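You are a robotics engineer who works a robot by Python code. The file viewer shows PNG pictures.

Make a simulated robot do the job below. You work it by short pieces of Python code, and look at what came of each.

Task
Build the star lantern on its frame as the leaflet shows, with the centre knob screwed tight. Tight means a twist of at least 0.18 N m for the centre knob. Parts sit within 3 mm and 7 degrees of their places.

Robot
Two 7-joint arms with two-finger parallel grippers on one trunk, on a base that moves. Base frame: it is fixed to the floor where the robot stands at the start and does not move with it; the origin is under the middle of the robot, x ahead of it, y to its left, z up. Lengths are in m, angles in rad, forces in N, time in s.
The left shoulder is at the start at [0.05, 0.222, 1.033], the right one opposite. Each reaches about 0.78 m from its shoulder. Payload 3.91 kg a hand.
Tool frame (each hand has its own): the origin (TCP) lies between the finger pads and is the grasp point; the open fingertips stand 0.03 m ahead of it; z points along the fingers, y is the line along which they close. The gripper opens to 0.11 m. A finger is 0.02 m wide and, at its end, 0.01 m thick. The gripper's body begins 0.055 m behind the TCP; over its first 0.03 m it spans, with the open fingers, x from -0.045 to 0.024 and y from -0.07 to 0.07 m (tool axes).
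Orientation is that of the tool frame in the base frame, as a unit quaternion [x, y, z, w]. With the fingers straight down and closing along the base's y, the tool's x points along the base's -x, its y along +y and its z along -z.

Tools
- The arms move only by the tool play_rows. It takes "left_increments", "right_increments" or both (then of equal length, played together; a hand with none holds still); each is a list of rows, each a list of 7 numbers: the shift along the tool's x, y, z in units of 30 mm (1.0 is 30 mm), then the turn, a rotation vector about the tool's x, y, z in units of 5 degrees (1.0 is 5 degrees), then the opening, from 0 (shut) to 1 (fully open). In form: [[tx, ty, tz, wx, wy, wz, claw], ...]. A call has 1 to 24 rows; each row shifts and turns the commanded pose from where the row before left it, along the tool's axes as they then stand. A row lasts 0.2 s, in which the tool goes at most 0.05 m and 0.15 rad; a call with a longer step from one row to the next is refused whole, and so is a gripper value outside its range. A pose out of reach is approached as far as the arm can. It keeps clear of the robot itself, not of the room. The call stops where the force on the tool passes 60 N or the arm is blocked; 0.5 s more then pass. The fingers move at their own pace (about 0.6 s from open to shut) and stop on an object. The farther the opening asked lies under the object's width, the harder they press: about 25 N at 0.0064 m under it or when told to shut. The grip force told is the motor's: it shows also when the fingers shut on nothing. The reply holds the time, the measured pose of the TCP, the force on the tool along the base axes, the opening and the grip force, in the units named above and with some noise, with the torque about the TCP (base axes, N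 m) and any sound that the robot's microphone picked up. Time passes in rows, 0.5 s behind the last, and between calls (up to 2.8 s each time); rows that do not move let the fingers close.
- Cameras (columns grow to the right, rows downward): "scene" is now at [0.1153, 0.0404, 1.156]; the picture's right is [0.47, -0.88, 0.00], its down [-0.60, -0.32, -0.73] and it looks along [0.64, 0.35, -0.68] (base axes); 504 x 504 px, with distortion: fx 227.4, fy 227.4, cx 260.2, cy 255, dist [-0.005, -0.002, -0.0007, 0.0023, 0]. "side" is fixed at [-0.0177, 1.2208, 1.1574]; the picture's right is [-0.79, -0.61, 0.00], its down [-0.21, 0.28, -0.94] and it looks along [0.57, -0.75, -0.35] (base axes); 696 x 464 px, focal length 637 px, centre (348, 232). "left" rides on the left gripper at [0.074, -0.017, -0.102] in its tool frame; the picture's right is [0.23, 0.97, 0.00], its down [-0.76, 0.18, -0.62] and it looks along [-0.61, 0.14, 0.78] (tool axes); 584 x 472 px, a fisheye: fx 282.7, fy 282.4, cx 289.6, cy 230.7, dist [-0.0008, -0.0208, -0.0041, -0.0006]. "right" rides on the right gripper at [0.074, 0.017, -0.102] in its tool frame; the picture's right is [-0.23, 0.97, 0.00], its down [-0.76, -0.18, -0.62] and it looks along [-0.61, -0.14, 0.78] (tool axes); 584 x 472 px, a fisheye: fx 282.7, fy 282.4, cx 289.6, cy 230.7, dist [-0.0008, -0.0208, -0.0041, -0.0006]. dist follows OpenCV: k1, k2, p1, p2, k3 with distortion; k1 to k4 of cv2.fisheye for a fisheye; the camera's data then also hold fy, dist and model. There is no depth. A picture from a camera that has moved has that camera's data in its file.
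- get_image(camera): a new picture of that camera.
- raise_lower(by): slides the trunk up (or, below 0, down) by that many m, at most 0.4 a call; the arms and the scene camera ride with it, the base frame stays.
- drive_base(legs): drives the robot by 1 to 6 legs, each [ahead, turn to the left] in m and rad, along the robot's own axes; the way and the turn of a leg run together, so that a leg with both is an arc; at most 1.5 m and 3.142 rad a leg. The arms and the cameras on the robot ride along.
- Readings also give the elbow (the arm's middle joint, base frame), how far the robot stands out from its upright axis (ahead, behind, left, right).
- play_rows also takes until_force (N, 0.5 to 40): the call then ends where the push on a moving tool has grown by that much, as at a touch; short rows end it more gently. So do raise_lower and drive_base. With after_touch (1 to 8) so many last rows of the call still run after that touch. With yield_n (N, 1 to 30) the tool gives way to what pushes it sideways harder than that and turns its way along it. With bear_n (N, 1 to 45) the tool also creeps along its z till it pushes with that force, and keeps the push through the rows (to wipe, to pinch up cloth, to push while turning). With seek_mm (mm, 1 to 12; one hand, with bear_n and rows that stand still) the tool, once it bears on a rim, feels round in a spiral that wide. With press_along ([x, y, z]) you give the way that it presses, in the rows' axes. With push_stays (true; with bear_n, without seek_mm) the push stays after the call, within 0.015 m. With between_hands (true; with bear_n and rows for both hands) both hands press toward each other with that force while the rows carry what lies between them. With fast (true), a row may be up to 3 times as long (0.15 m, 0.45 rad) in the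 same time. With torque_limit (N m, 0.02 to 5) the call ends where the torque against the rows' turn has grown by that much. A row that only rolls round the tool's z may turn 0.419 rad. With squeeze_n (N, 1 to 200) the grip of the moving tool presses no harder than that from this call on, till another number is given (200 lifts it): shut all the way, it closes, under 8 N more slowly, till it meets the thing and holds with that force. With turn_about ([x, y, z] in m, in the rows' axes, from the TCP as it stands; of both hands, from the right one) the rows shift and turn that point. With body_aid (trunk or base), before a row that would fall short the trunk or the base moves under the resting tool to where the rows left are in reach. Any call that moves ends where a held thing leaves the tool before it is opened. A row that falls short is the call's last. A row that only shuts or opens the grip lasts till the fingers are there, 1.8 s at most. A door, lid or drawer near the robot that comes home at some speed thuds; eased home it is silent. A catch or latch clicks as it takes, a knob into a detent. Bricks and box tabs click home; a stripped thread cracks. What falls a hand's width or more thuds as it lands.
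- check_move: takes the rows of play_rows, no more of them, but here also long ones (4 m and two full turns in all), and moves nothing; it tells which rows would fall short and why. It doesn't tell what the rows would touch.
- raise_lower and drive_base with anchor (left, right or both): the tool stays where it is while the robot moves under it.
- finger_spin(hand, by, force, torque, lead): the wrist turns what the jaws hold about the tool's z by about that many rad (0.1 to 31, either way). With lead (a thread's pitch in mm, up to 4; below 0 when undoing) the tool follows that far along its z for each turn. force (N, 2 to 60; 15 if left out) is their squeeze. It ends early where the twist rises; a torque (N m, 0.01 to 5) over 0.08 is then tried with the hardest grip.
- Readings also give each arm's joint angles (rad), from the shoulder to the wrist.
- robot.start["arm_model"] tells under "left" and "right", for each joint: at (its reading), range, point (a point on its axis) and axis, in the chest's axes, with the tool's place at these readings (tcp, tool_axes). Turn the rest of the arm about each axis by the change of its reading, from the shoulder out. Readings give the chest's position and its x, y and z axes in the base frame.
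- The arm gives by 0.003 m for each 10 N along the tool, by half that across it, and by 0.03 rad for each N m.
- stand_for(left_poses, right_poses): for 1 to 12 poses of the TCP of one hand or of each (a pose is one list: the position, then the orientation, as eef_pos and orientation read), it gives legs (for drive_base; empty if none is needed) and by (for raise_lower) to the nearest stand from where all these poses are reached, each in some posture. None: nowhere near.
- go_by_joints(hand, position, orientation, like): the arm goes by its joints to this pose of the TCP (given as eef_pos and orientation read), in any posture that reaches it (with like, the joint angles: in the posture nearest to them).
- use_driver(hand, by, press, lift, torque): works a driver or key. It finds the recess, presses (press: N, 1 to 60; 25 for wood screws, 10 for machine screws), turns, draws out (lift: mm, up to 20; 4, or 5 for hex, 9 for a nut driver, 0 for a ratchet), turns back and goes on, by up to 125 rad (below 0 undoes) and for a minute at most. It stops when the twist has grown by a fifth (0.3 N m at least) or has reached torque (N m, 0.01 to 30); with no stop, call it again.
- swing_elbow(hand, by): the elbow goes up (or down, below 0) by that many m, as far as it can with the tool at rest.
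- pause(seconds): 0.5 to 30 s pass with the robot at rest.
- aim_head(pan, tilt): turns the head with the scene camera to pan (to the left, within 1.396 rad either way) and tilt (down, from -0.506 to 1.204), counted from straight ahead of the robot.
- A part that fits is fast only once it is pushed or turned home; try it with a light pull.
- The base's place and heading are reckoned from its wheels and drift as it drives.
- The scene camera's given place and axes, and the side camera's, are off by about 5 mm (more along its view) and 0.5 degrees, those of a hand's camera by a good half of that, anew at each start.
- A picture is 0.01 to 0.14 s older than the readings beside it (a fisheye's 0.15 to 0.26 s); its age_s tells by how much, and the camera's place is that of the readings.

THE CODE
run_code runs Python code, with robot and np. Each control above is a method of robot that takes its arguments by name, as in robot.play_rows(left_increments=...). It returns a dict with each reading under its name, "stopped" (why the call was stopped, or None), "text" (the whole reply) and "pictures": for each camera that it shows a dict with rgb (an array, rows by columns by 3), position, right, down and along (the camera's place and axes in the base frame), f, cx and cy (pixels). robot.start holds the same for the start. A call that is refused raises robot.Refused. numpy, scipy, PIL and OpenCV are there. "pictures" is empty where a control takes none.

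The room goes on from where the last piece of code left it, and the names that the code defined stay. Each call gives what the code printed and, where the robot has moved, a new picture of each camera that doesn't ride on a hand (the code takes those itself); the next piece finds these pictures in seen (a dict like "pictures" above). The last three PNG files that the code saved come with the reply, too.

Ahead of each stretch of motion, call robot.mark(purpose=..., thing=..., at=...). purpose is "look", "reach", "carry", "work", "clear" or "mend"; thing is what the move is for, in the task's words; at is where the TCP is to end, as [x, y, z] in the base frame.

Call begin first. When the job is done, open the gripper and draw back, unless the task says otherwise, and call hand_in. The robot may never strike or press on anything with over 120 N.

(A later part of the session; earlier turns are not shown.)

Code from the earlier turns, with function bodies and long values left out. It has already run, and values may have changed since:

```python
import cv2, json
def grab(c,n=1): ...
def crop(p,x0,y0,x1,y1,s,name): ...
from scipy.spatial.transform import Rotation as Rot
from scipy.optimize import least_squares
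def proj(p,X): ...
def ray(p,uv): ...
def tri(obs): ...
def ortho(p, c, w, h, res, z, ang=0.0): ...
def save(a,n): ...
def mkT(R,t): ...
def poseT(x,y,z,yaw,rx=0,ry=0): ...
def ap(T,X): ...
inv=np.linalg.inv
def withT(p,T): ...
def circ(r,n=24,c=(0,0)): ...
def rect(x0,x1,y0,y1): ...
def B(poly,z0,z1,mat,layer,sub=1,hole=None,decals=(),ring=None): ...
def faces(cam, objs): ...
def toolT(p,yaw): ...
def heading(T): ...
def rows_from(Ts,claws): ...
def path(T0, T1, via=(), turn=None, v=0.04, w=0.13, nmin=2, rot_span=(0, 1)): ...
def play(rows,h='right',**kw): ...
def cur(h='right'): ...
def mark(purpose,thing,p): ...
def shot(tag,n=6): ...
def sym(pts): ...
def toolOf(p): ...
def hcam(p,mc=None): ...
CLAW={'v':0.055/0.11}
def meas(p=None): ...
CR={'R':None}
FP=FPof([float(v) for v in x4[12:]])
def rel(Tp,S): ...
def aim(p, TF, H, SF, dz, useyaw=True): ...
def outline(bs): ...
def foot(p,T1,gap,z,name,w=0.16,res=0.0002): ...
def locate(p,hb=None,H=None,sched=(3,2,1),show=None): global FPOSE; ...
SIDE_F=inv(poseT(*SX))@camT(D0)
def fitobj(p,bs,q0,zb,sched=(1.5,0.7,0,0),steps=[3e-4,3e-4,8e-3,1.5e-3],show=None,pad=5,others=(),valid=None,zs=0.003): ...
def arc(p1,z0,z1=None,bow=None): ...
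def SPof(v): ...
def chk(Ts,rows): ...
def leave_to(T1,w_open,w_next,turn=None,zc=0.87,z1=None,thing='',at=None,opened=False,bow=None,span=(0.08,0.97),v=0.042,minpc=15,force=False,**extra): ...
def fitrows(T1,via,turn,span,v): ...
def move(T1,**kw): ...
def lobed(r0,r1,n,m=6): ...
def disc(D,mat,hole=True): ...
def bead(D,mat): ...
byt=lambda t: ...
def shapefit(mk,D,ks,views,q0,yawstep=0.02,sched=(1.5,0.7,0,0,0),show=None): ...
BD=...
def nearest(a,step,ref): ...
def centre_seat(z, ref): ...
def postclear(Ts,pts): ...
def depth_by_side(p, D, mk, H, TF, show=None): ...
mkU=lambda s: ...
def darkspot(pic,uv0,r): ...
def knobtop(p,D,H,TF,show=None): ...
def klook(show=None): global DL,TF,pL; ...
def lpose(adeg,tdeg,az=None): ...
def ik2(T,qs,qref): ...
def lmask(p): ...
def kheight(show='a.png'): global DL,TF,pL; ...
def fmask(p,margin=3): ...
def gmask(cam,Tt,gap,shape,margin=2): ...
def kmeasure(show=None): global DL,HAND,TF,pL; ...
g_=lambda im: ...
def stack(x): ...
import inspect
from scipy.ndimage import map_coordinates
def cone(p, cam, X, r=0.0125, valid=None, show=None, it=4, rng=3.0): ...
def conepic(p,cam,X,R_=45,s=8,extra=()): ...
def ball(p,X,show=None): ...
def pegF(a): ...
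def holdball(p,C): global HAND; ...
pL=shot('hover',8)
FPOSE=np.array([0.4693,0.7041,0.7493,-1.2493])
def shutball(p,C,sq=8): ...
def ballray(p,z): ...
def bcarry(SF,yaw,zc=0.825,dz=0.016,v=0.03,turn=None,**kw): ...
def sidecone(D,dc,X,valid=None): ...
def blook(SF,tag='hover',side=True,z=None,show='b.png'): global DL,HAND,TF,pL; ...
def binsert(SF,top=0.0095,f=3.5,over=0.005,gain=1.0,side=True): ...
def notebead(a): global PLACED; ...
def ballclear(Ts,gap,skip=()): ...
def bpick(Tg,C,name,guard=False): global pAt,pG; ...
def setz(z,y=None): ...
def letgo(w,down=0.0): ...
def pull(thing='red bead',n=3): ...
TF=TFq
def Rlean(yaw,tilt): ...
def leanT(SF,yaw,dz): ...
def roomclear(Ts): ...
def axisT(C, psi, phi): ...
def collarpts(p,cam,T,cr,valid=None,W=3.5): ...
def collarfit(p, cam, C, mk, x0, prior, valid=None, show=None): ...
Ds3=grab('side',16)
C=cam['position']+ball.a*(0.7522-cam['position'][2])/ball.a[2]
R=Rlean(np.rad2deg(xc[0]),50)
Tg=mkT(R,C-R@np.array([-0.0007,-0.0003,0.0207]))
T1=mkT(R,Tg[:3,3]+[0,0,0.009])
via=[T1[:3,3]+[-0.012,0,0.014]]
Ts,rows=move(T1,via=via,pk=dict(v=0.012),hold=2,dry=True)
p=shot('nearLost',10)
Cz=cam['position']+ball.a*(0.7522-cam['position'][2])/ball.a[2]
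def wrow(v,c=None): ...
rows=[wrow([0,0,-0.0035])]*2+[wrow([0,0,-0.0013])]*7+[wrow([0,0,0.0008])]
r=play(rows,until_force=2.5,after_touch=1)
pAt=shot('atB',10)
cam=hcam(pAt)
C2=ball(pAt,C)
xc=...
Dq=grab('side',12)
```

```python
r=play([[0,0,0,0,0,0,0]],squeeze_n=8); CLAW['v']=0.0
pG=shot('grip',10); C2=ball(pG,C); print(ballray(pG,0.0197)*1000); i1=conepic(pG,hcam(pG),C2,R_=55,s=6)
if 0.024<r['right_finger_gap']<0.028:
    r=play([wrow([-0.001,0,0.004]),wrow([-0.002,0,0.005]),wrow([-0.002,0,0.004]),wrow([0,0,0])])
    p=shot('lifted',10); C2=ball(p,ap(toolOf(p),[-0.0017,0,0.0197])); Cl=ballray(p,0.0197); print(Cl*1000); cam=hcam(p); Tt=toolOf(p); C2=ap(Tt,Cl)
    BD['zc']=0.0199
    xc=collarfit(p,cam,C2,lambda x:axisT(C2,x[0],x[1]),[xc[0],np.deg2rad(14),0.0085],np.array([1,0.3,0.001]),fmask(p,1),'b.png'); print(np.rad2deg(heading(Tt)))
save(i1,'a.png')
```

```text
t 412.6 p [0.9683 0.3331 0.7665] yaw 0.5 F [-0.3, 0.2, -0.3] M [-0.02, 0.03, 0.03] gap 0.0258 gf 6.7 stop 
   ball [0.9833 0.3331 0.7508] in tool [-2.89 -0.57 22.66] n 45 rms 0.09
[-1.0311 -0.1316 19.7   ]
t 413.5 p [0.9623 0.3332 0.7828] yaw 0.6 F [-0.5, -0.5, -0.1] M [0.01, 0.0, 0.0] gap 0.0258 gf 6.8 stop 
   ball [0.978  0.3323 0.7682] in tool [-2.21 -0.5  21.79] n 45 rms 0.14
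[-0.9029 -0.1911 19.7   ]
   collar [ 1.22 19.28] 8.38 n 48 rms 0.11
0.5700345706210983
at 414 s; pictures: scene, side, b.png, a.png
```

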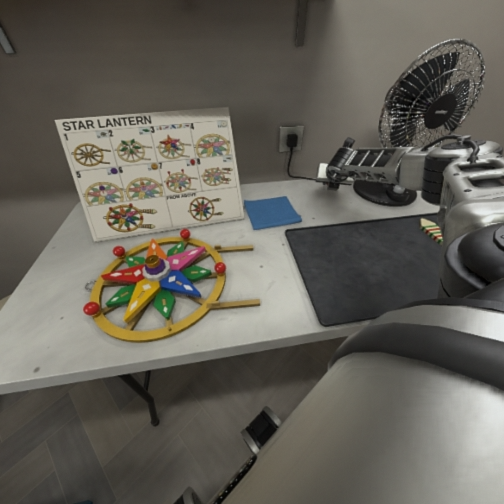

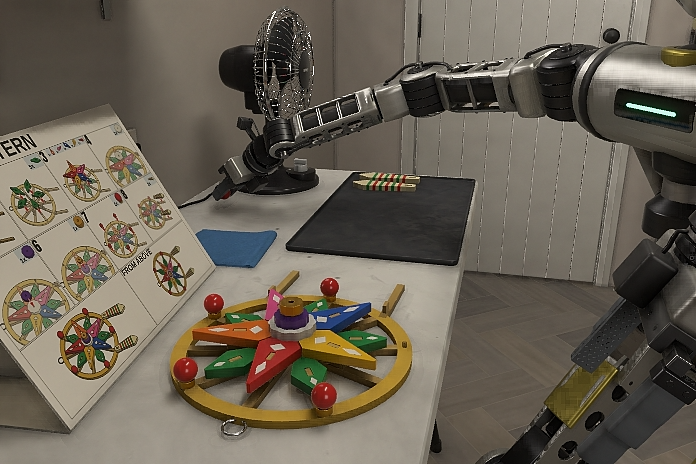

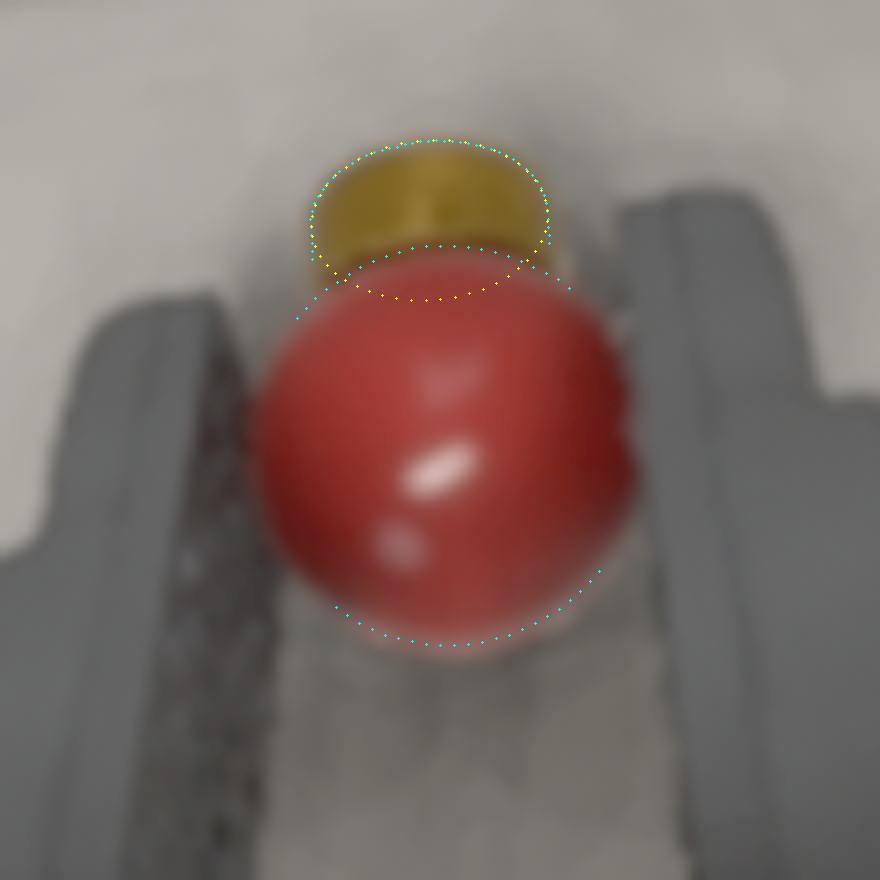

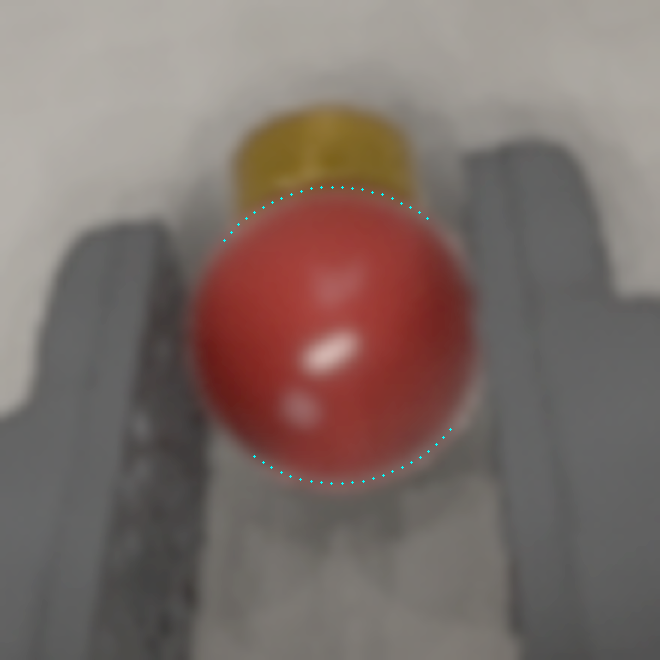

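```python
BD.update(zc=0.0197,cr=0.0085); bb=bead(BD,'held')
HAND=inv(Tt)@axisT(C2,xc[0],np.deg2rad(15.3)); print(HAND)
SF=pegF(288); S=poseT(*FPOSE)@SF
def uprightR(yaw):
    R0=Rlean(yaw,-25); z=R0@HAND[:3,2]; ax=np.cross(z,[0,0,1.]); return Rot.from_rotvec(ax/np.linalg.norm(ax)*np.arccos(z[2])).as_matrix()@R0
R=uprightR(20); T1=mkT(R,S[:3,3]+[0,0,0.018]-R@HAND[:3,3]); T2=mkT(R,T1[:3,3]-[0,0,0.02]); M=meas()[:3,3]
via=[M+[-0.03,0,0.03],[0.80,0.335,0.85],[0.62,0.38,0.87],[0.45,0.50,0.87],T1[:3,3]+[0,0,0.07],T1[:3,3]+[0,0,0.06]]
pk,Ts,rows,ex=fitrows(T1,via,None,(0.2,0.85),0.034); print(len(rows),pk,ex,ballclear(Ts,0.027),roomclear(Ts),roomclear([T1,T2]),postclear(Ts,ap(HAND,outline(bb))))
print(robot.check_move(right_increments=rows[:-2]+rows_from([T1,T2],[0.0]))['text']); print(np.array([np.r_[T[:3,3],ap(T@HAND,[0,0,0])] for T in Ts])[::2])
```

```text
[[ 0.9105 -0.0072 -0.4133  0.0072]
 [-0.0118 -0.9999 -0.0085 -0.    ]
 [-0.4132  0.0126 -0.9105  0.0376]
 [ 0.      0.      0.      1.    ]]
24 {'turn': None, 'rot_span': (0.2, 0.85), 'v': 0.036774400000000006, 'w': 0.2} {} {} {'leaflet': 182, 'fan': 37, 'fanbase': 61, 'stack': 28, 'table': 17, 'left': 268} {'leaflet': 188, 'fan': 549, 'fanbase': 606, 'stack': 13, 'table': 13, 'left': 268} 113.5
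every row is in reach
[[0.9627 0.3312 0.7838 0.9962 0.3319 0.7652]
 [0.9154 0.3339 0.8078 0.9489 0.3347 0.7892]
 [0.8475 0.3446 0.8264 0.881  0.3453 0.8078]
 [0.7796 0.3618 0.8395 0.8102 0.3636 0.8164]
 [0.7128 0.3848 0.8491 0.7383 0.3877 0.8206]
 [0.6478 0.4131 0.8564 0.6672 0.4163 0.8234]
 [0.585  0.4463 0.8616 0.5975 0.4491 0.8255]
 [0.5246 0.4841 0.8649 0.53   0.4857 0.827 ]
 [0.4673 0.5264 0.8659 0.4654 0.5261 0.8276]
 [0.4137 0.5732 0.8628 0.4051 0.5704 0.8255]
 [0.3694 0.6207 0.8391 0.3609 0.618  0.8018]
 [0.3661 0.6252 0.8044 0.3575 0.6224 0.7671]]
at 414 s; pictures: scene, side
```

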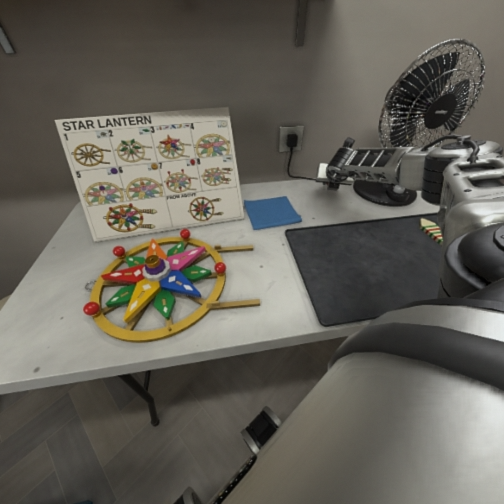

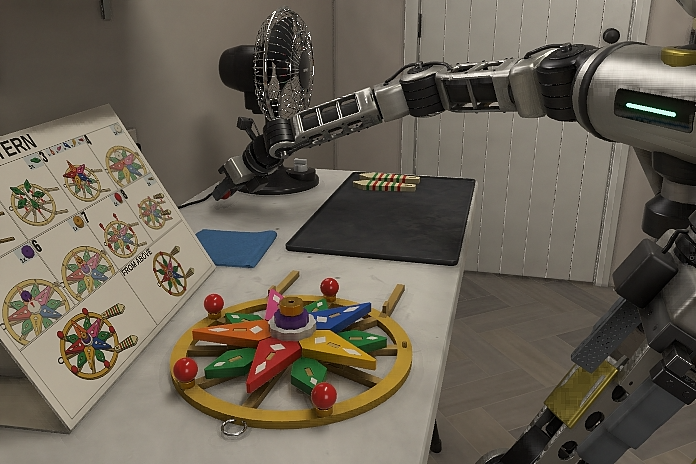

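```python
mark('carry','red bead',T2[:3,3]); r=move(T1,via=via,hold=2,pk=pk,**ex); print(r['right_joint angles'])
if not r['stopped']: blook(SF)
```

```text
t 418.4 p [0.3661 0.6255 0.8014] yaw 20.8 F [-0.1, -0.2, 0.4] M [-0.01, -0.01, 0.04] gap 0.0258 gf 6.7 stop 
[1.278, 0.579, -1.405, 1.73, -1.396, 1.531, 1.712]
   frame [ 0.4668  0.7051  0.7504 -1.2475  0.0007  0.0002] [12.5] 1
   ball [0.3623 0.6218 0.7881] in tool [ 1.77  0.25 15.84] n 36 rms 0.14
   ball in hand [-0.64 -0.32 19.7 ] off seat [ 2.5   1.47 15.59] in tool axes [ -5.15   2.22 -14.83]
   side: frame at [ 0.4527  0.7177  0.7535 -1.2287] [24.8]
   with side: ball in hand [-1.55 -0.43 20.87] over seat [ 2.65  0.11 34.59] [array([0.2, 0.2]), array([-0.1,  0.1])] r 13.18 39 0.04
at 418 s; pictures: scene, side, b.png
```

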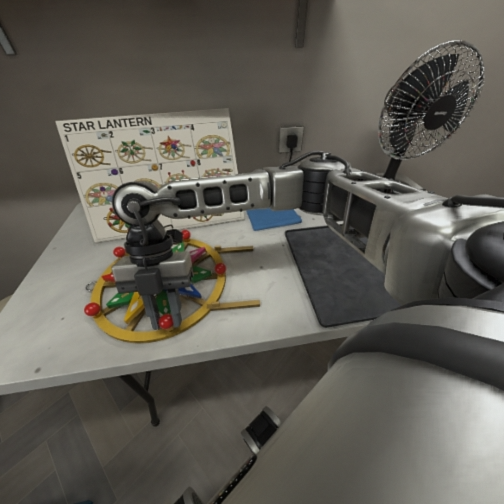

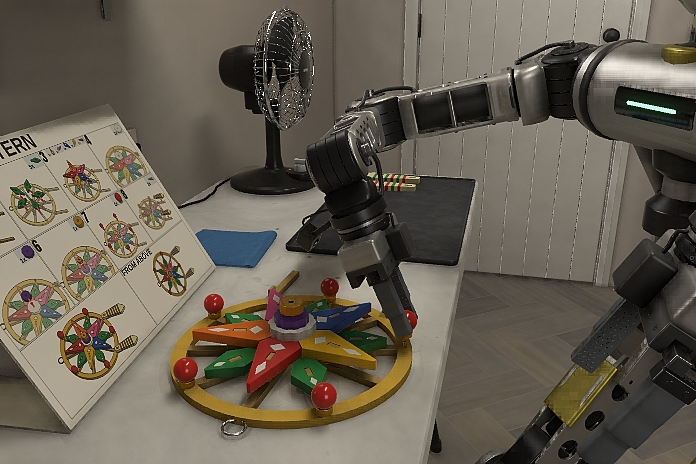

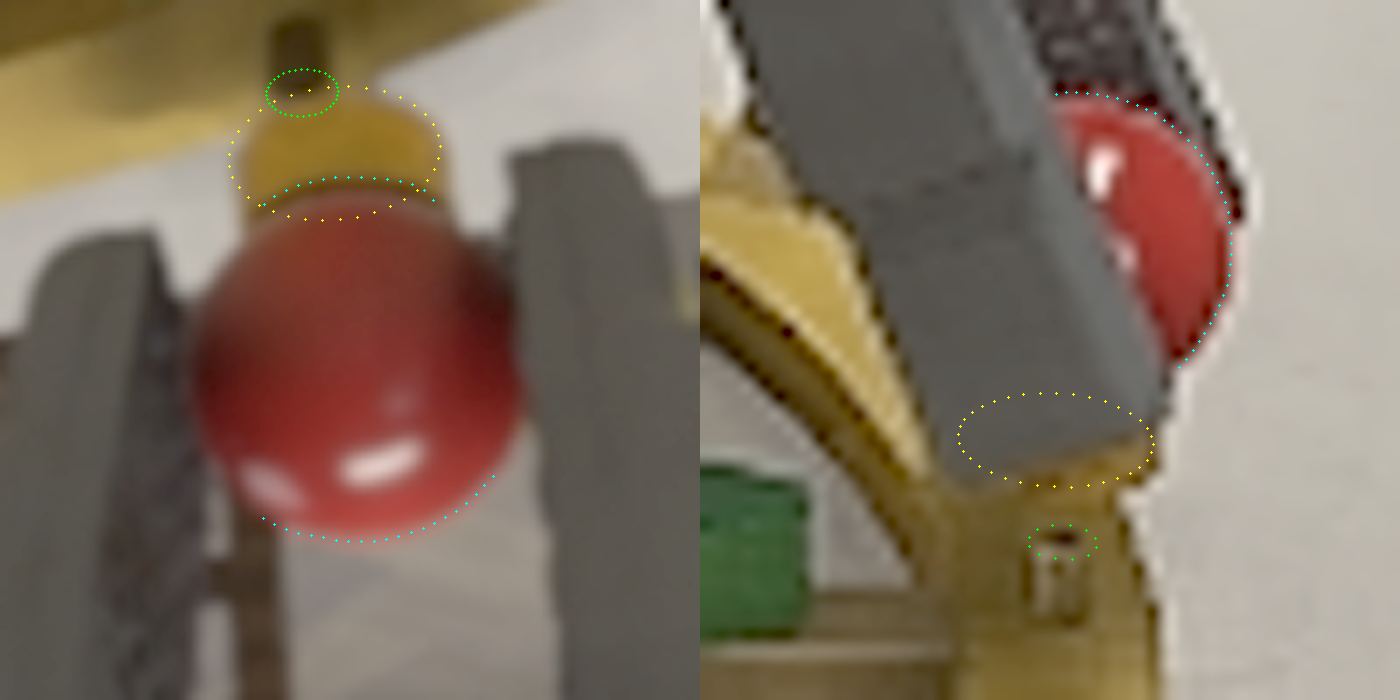

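```python
def setball(Cl):
    HAND[:3,3]=np.array(Cl)-HAND[:3,:3]@[0,0,BD['zc']]; print('   off seat',*rel(toolOf(pL)@HAND,TF@SF))
setball([-0.0013,0.0,0.0203])
T1=aim(pL,TF,HAND,SF,0.0110,useyaw=False); r=move(T1,pk=dict(v=0.004),hold=2)
blook(SF,'low'); setball([-0.0013,0.0,0.0203])
```

```text
off seat [ 2.84  0.63 15.3 ] [ 0.65  0.41 92.31]
t 419.5 p [0.3637 0.6273 0.7995] yaw 20.8 F [0.1, 0.4, 0.0] M [0.0, 0.0, 0.0] gap 0.0258 gf 7.7 stop 
   frame [ 0.4661  0.7055  0.7511 -1.2507  0.0022  0.0012] [12.3] 2
   ball [0.3596 0.6242 0.7849] in tool [ 1.25  0.11 16.47] n 37 rms 0.18
   ball in hand [-1.14 -0.47 20.3 ] off seat [ 0.38  0.53 11.95] in tool axes [ -4.41   0.15 -11.13]
   side: frame at [ 0.4527  0.7176  0.7535 -1.2289] [24.8]
   with side: ball in hand [-1.57 -0.49 20.78] over seat [ 0.62 -0.16 31.38] [array([0.1, 0.2]), array([-0.1,  0.1])] r 13.49 36 0.04
   off seat [ 0.85  0.4  12.01] [ 0.8   0.33 92.35]
at 420 s; pictures: scene, side, b.png
```

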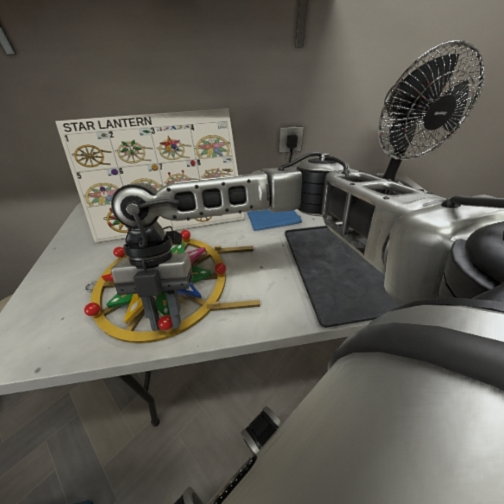

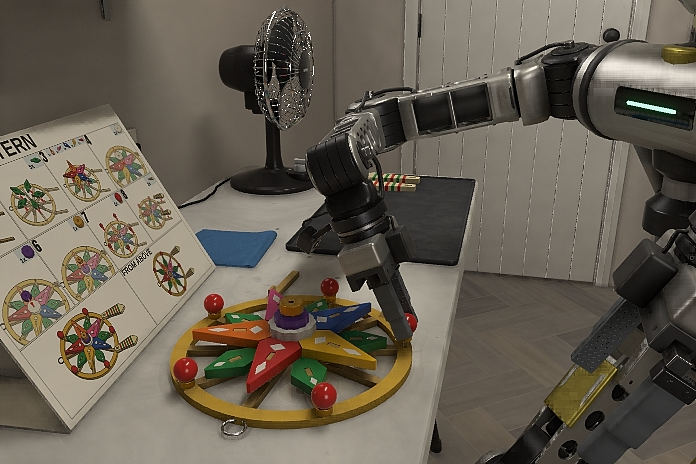

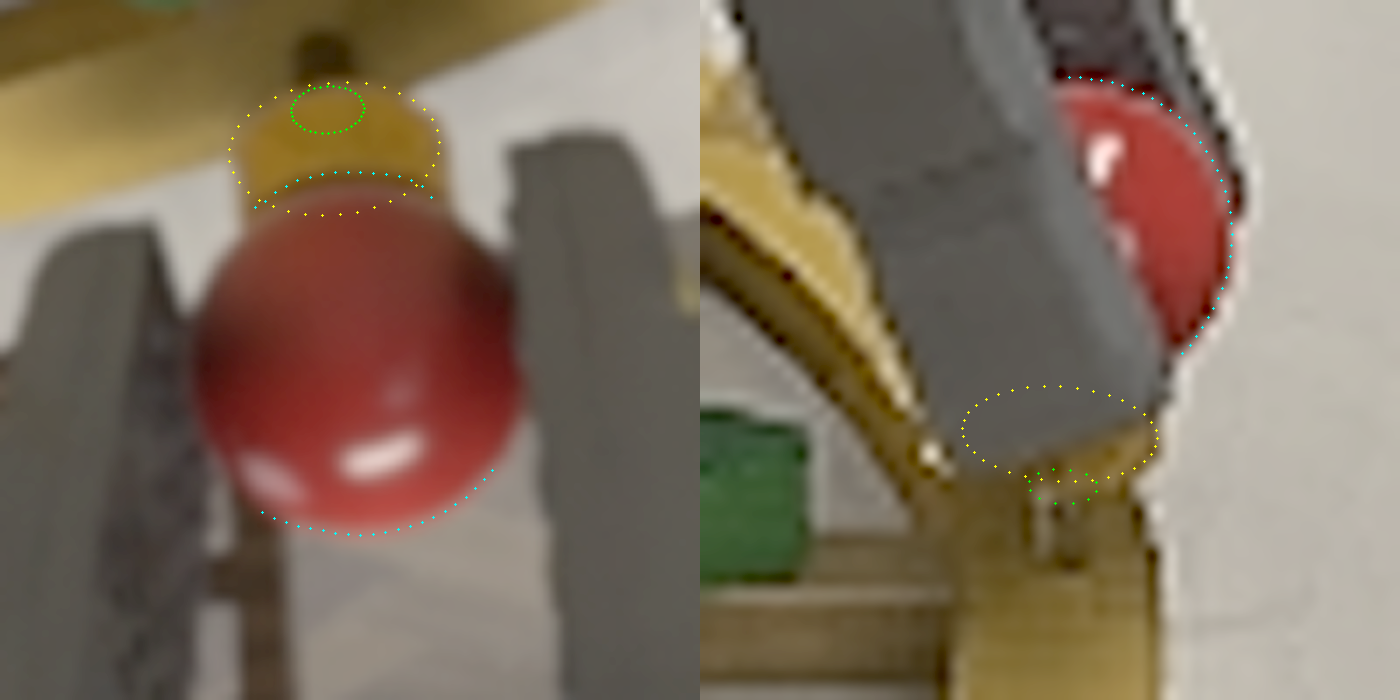

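```python
setball([-0.0015,-0.0001,0.0205]); binsert(SF,top=0.009)
```

```text
off seat [ 0.76  0.13 11.91] [ 0.8   0.33 92.35]
t 421.5 p [0.365  0.6282 0.7869] yaw 20.8 F [0.9, 0.3, -0.1] M [0.08, 0.01, -0.04] gap 0.0258 gf 7.1 stop stopped in row 7 (right hand): the force on the tool changed by as much as was asked; the comma
    ['heard: snap']
   frame [ 0.4662  0.7051  0.7505 -1.2512  0.0004  0.0003] [12.2] 0
   ball [0.3565 0.6237 0.7628] in tool [ 1.73  0.16 27.18] n 24 rms 0.14
   ball in hand [ 5.54  1.07 20.5 ] off seat [ 0.89  7.43 -2.8 ] in tool axes [ 7.89  1.18 -0.48]
   side: frame at [ 0.4524  0.7176  0.7535 -1.2303] [24.4]
   with side: ball in hand [ 5.54  1.07 20.5 ] over seat [ 1.16  7.32 16.89] [array([0., 0.]), array([ 0., -0.])] r 13.5 0 nan
at 422 s; pictures: scene, side, b.png
```

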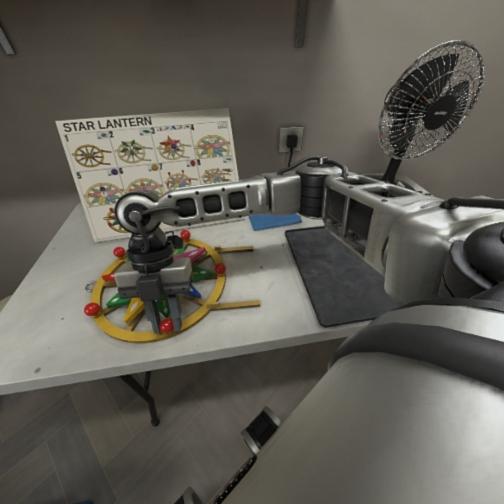

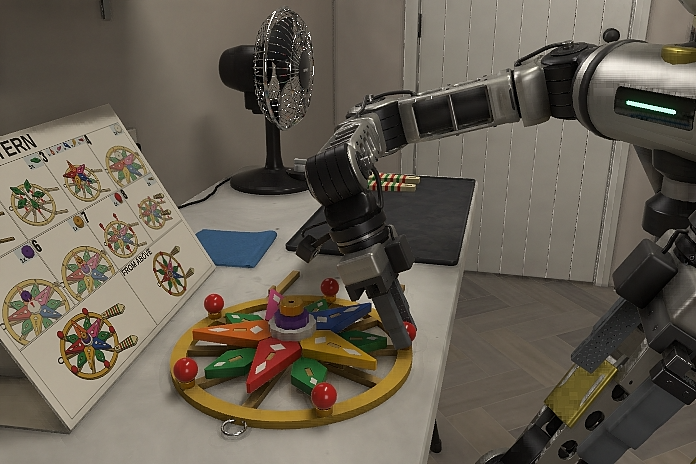

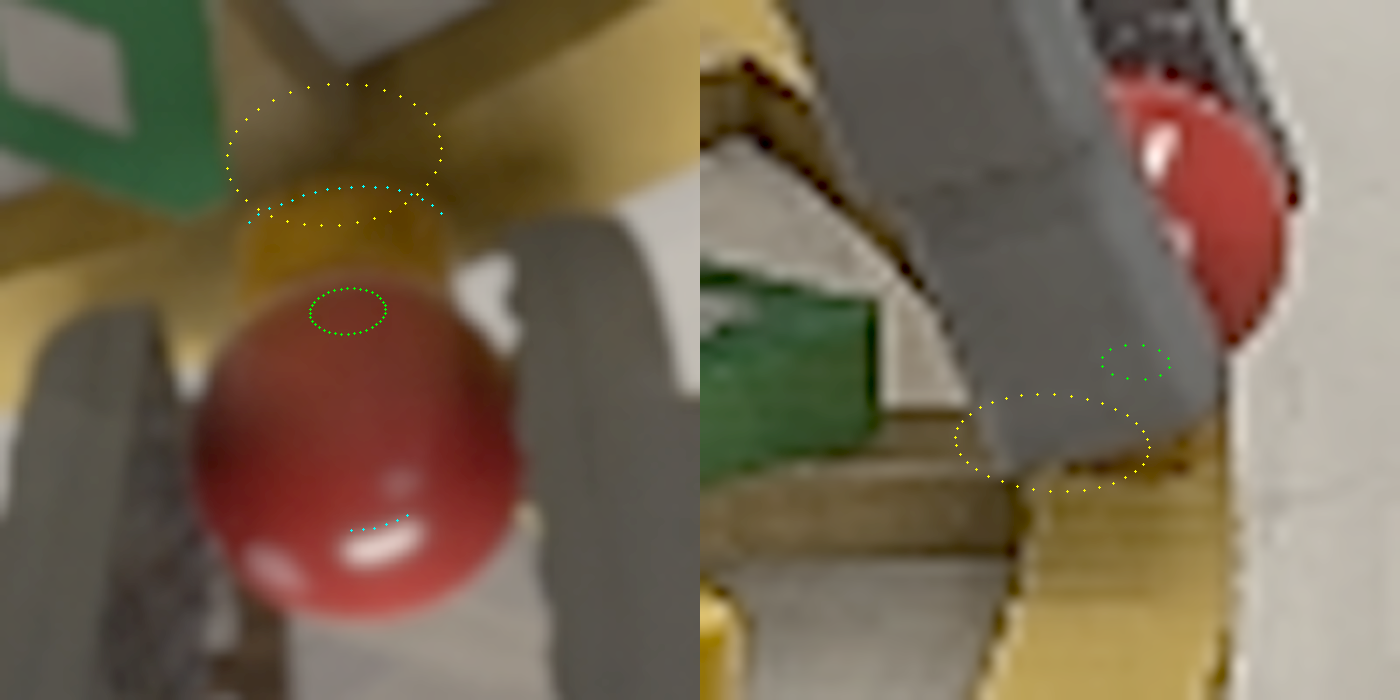

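```python
setball([-0.0015,-0.0001,0.0205]); z_0=cur()[2,3]; r=pull(); print('rose',cur()[2,3]-z_0); notebead(288)
pq=shot('pulled',6); pL=pq; TF=locate(pq,bb,HAND); setball([-0.0015,-0.0001,0.0205])
ims=[]
for tag in ('overOrange','overPurple','overB5','overPink'):
    pp=byt(tag); im=ortho(hcam(pp),[0.78,0.005],0.16,0.22,0.0004,0.7555,np.deg2rad(21)); cv2.putText(im,tag,(3,15),0,0.5,(255,255,0),1); ims.append(im)
save(np.hstack(ims),'a.png')
save(np.hstack([crop(grab('scene',16),100,190,165,240,12,None),crop(grab('side',16),45,295,135,385,600/90,None)]),'c.png')
uv=proj(hcam(pq),ap(toolOf(pq),[0,0,0.02])); x0,y0=int(uv[0])-50,int(uv[1])-55; crop(pq,x0,y0,x0+100,y0+100,6,'b.png')
```

```text
off seat [-0.02  0.97  0.09] [ 0.91  0.34 92.41]
t 422.5 p [0.3647 0.6278 0.788 ] yaw 20.8 F [-0.4, -1.2, 0.0] M [0.01, 0.03, 0.0] gap 0.0258 gf 6.9 stop stopped in row 2 (right hand): the force on the tool changed by as much as was asked; the comma
rose 0.0010999999999999899
   frame [ 0.4649  0.7047  0.7508 -1.2489  0.      0.    ] [12.4] 0
   off seat [-0.05  0.94  0.12] [ 0.86  0.34 92.41]
at 422 s; pictures: scene, side, a.png, c.png, b.png
```

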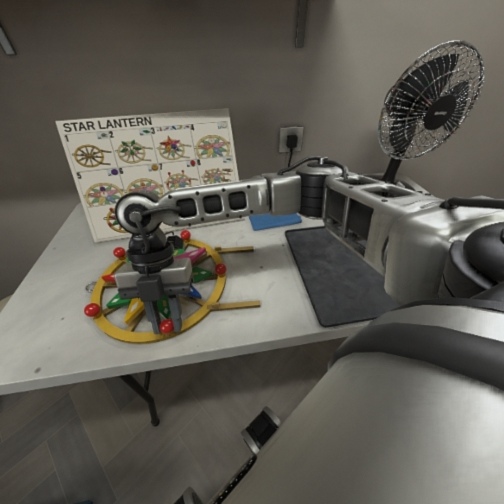

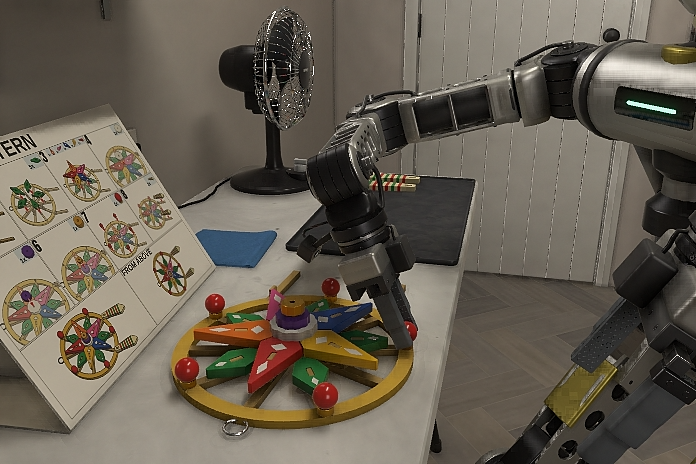

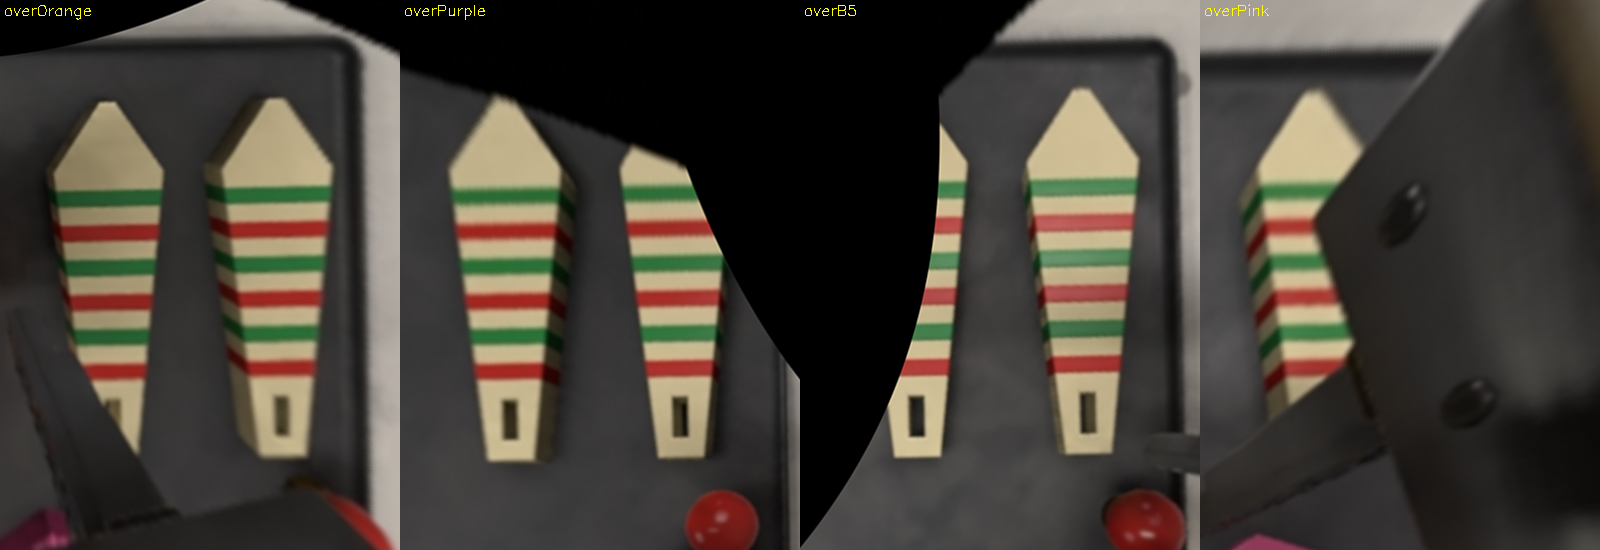

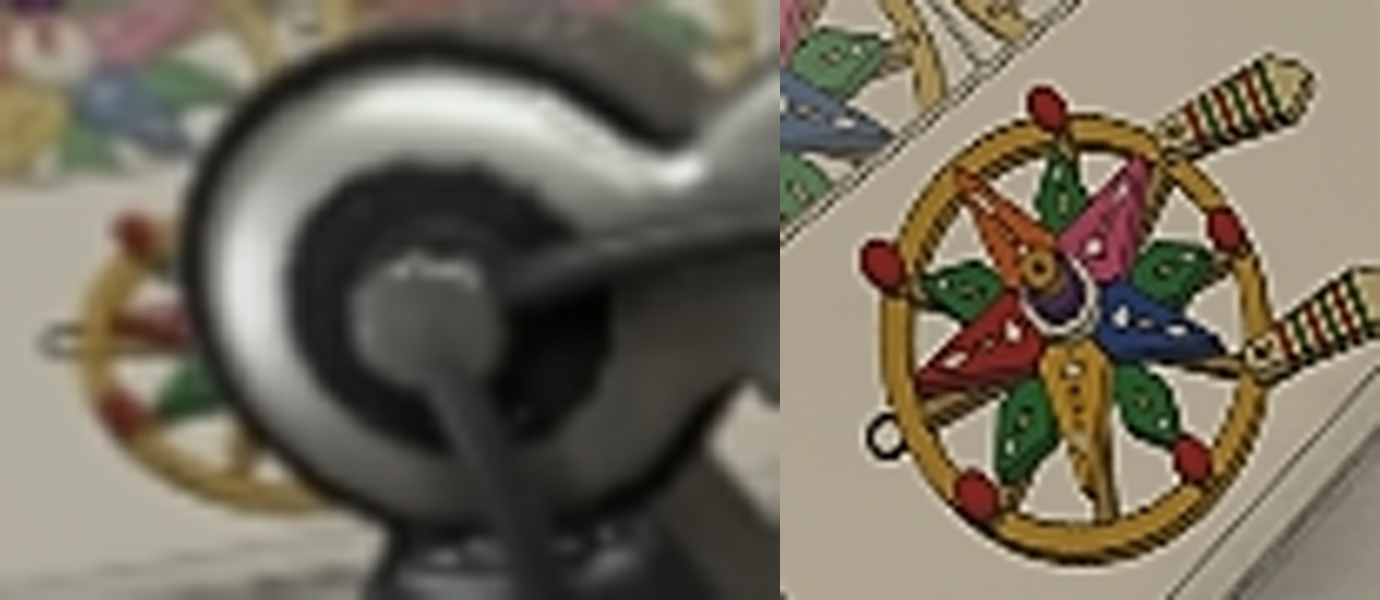

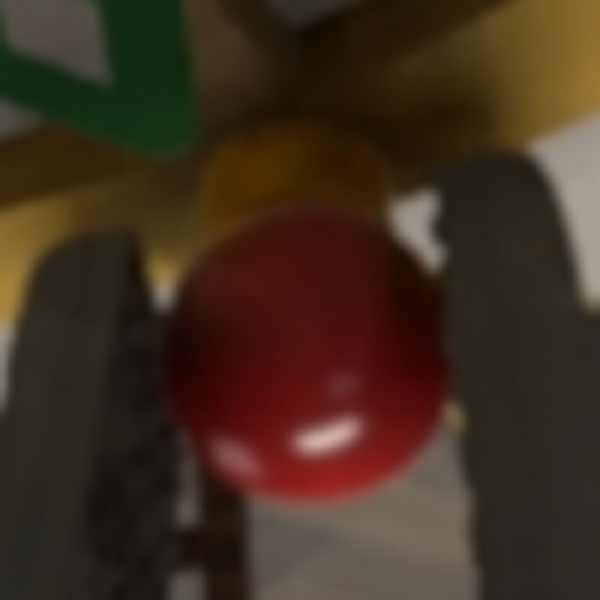

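```python
src=inspect.getsource(faces).replace("            z3=lambda P_,z:","""            for A_,B__,mt in b.get('sides',()):
                if (cl[:2]-A_)@np.array([B__[1]-A_[1],A_[0]-B__[0]])>0: out.append(((lay,dist,0.5),(mt,'s%d'%(A_[1]>0)),[ap(T,np.array([[*A_,b['z0']],[*B__,b['z0']],[*B__,b['z1']],[*A_,b['z1']]]))]))
            z3=lambda P_,z:""")
exec(src)
TD=dict(b=-0.0164,bw=0.0095,c=0.0996,w=0.0224,a=0.1296,aw=0.003,t=0.012,sl=0.0164,sw=0.0064,s0=0.0196,s1=0.0895,sh=0.0033)
def tail(D,mat,hole=True):
    hw=lambda x: D['bw']+(D['w']-D['bw'])*(x-D['b'])/(D['c']-D['b']); dec=[]; sd=[]
    for k,x in enumerate(np.linspace(D['s0'],D['s1'],6)):
        x0,x1=x-D['sh'],x+D['sh']; m=mat+('_r','_g')[k%2]; P_=sym([[x1,hw(x1)],[x0,hw(x0)]]); dec.append((P_,m)); sd+=[(P_[0],P_[1],m),(P_[2],P_[3],m)]
    b=B(sym([[D['a'],D['aw']],[D['c'],D['w']],[D['b'],D['bw']]]),0,D['t'],mat,1,sub=8,hole=rect(-D['sl']/2,D['sl']/2,-D['sw']/2,D['sw']/2) if hole else None,decals=dec+([] if hole else [(rect(-0.0075,0.0075,-0.0026,0.0026),'tabtop')])); b['sides']=sd
    return [b]
def o2xy(u,v): a=np.deg2rad(21); return np.array([0.78,0.005])+(u-199.5)*0.0004*np.array([np.sin(a),-np.cos(a)])-(v-274.5)*0.0004*np.array([np.cos(a),np.sin(a)])
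TL1=np.r_[o2xy(110,419),np.deg2rad(22)]; TL2=np.r_[o2xy(282,416),np.deg2rad(22)]; print(TL1,TL2)
pa,pb=byt('overPurple'),byt('overOrange')
TD,xt=shapefit(tail,TD,['b','bw','c','w','a','sl','sw','s0','s1','sh'],[(pa,hcam(pa),0.7440,1.0,fmask(pa),1),(pb,hcam(pb),0.7440,1.0,fmask(pb),1)],TL1,yawstep=0.004,sched=(1.5,0.7,0,0),show='a.png')
tb=tail(TD,'held')
def tabF(s): return poseT(FP['ttx'],s*FP['ty'],0,0)
CR['R']=Rlean(np.rad2deg(heading(meas())),-25)
def testtail(TLx,flip,s,gx,turn1,turn2):
    Tp=poseT(TLx[0],TLx[1],0.7435,TLx[2]); Tg=toolT(ap(Tp,[gx,0,0.034]),TLx[2]+np.pi*flip); H=inv(Tg)@Tp; Ts_=poseT(*FPOSE)@tabF(s)@inv(H); up=lambda T:mkT(T[:3,:3],T[:3,3]+[0,0,0.08])
    A=mkT(CR['R'],meas()[:3,3]); seq=path(A,up(Tg),[[0.6,0.45,0.9]],turn=turn1,v=0.2,w=0.9)+[Tg]+path(up(Tg),up(Ts_),[[0.68,0.35,0.87]],turn=turn2,v=0.2,w=0.9)+[Ts_]
    print(flip,s,len(seq),robot.check_move(right_increments=rows_from(seq,[0.4]*30))['text'])
testtail(TL1,1,-1,0.04,-np.pi,np.deg2rad(268)); testtail(TL2,0,1,0.035,0,-np.pi/2); testtail(TL1,0,-1,0.04,0,-np.pi/2); testtail(TL2,1,1,0.035,-np.pi,np.deg2rad(268))
```

```text
[0.7132 0.0177 0.384 ] [ 0.739  -0.0461  0.384 ]
[0.7131 0.0174 0.7131 0.0169 0.386 ] {'b': -16.1, 'bw': 9.29, 'c': 99.66, 'w': 22.18, 'a': 127.96, 'sl': 15.75, 'sw': 5.91, 's0': 19.6, 's1': 89.32, 'sh': 3.19} [11.0, 11.9]
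1 -1 17 every row is in reach
0 1 15 every row is in reach
0 -1 15 right hand would fall short: row 12, 13, 14 (row 12: joint 7 at its end (1 is at the shoulder); short by 0.025 m and 0.07 rad; another posture of the arm reaches the last pose; with body_aid the robot looks for a place from which the rows are in reach)
1 1 17 every row is in reach
at 422 s; pictures: scene, side, a.png
```

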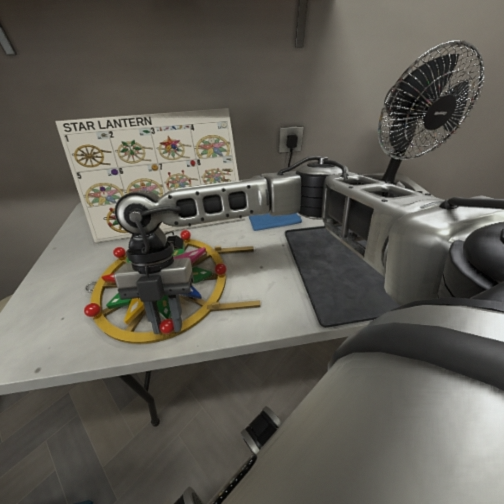

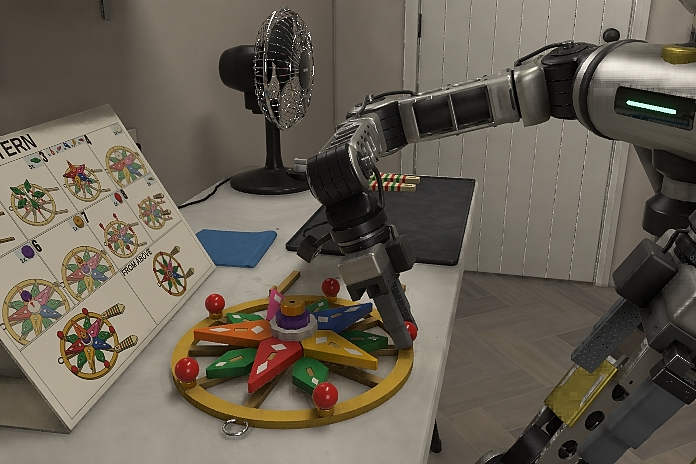

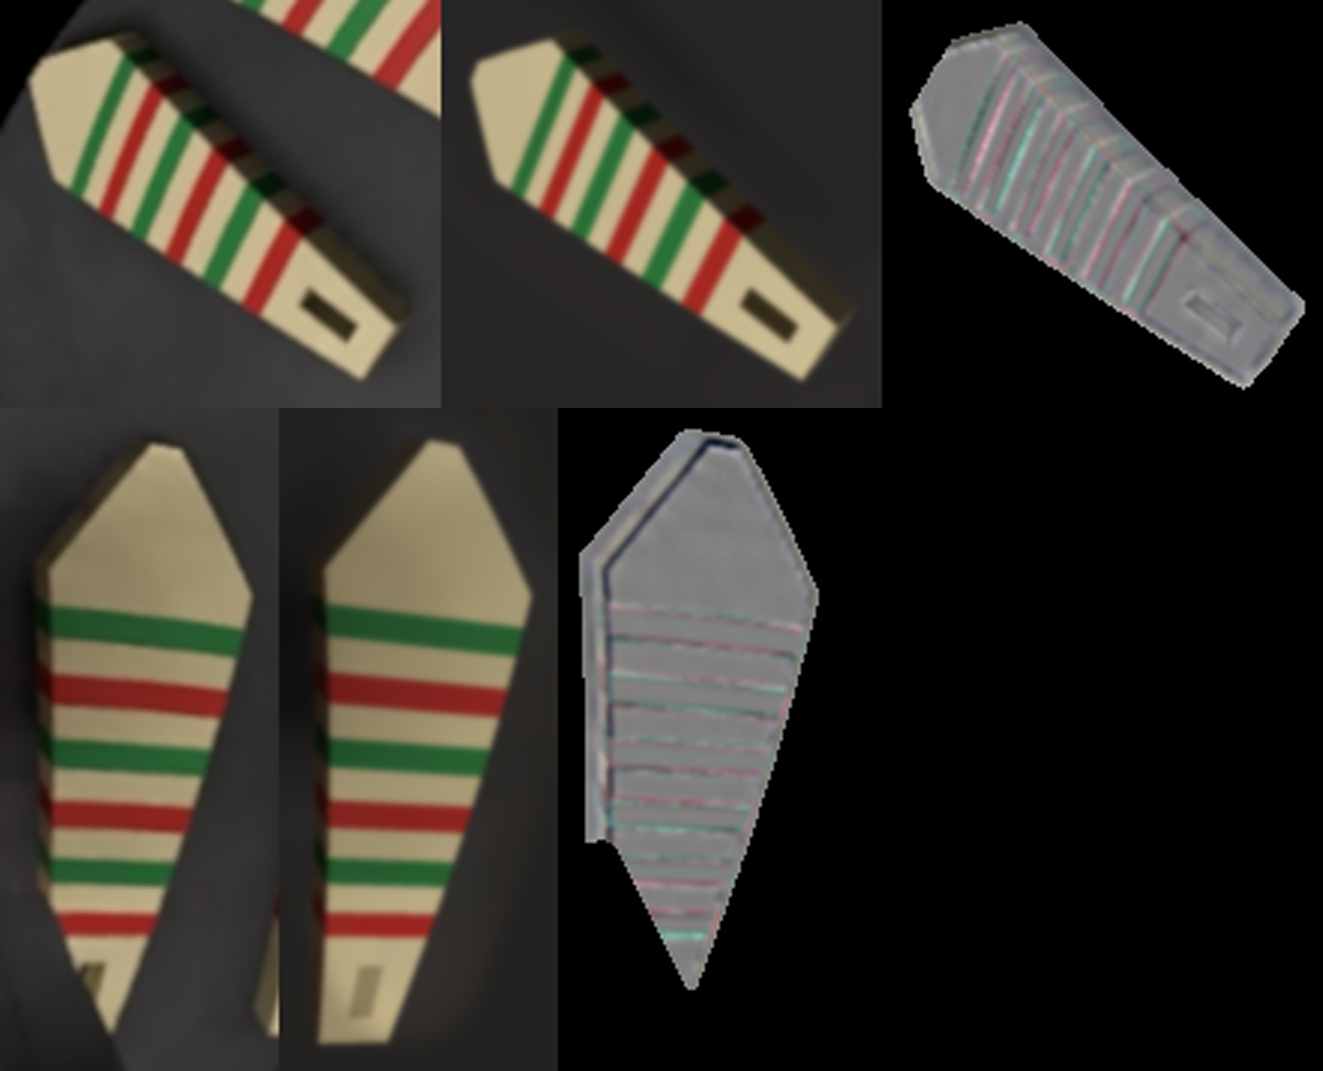

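```python
TL1=np.array([0.7131,0.0172,0.386]); GXT=0.042
Tp=poseT(TL1[0],TL1[1],0.7435,TL1[2]); T1=toolT(ap(Tp,[GXT,0,0.034+0.045]),TL1[2]+np.pi)
via=arc(T1[:3,3],0.90,0.86); pk,Ts,rows,ex=fitrows(T1,via,-np.pi,(0.12,0.95),0.042); t=chk(Ts,rows); print(len(rows),pk,ex,ballclear(Ts,0.04),roomclear(Ts),t)
if 'every row' in t:
    letgo(0.040)
    r=leave_to(T1,0.040,0.046,turn=-np.pi,zc=0.90,z1=0.86,thing='striped tail',at=T1[:3,3]-[0,0,0.045],span=(0.12,0.95),opened=True)
    p=shot('overTail1',8); xT1=fitobj(p,tb,TL1,0.7440,sched=(4,2.5,1.5,0.7,0,0),steps=[3e-4,3e-4,4e-3,1.5e-3],show='a.png')
    foot(p,toolT(ap(poseT(xT1[0],xT1[1],xT1[3],xT1[2]),[GXT,0,0.034]),xT1[2]+np.pi),0.046,xT1[3]+0.012,'b.png',w=0.18,res=0.0003)
```

```text
23 {'turn': -3.141592653589793, 'rot_span': (0.12, 0.95), 'v': 0.04542720000000001, 'w': 0.2} {'fast': True} {288: np.float64(5.7)} {'leaflet': 189, 'fan': 152, 'fanbase': 175, 'stack': 14, 'table': 18, 'left': 266} every row is in reach
t 422.8 p [0.3648 0.628  0.7881] yaw 20.8 F [0.1, -0.7, 0.2] M [0.01, 0.04, -0.03] gap 0.0399 gf 0.0 stop 
   rows 23 0.2 {'fast': True} post clearance 112.6 
t 427.5 p [0.7483 0.032  0.8085] yaw -158.3 F [-0.1, -0.3, 0.3] M [-0.03, 0.02, -0.01] gap 0.0458 gf 0.0 stop 
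   q [1.197, 1.981, -1.613, 1.148, -1.246, 1.278, 2.819]
   part [0.7146 0.018  0.3846 0.7439] [9.1]
at 428 s; pictures: scene, side, a.png, b.png
```

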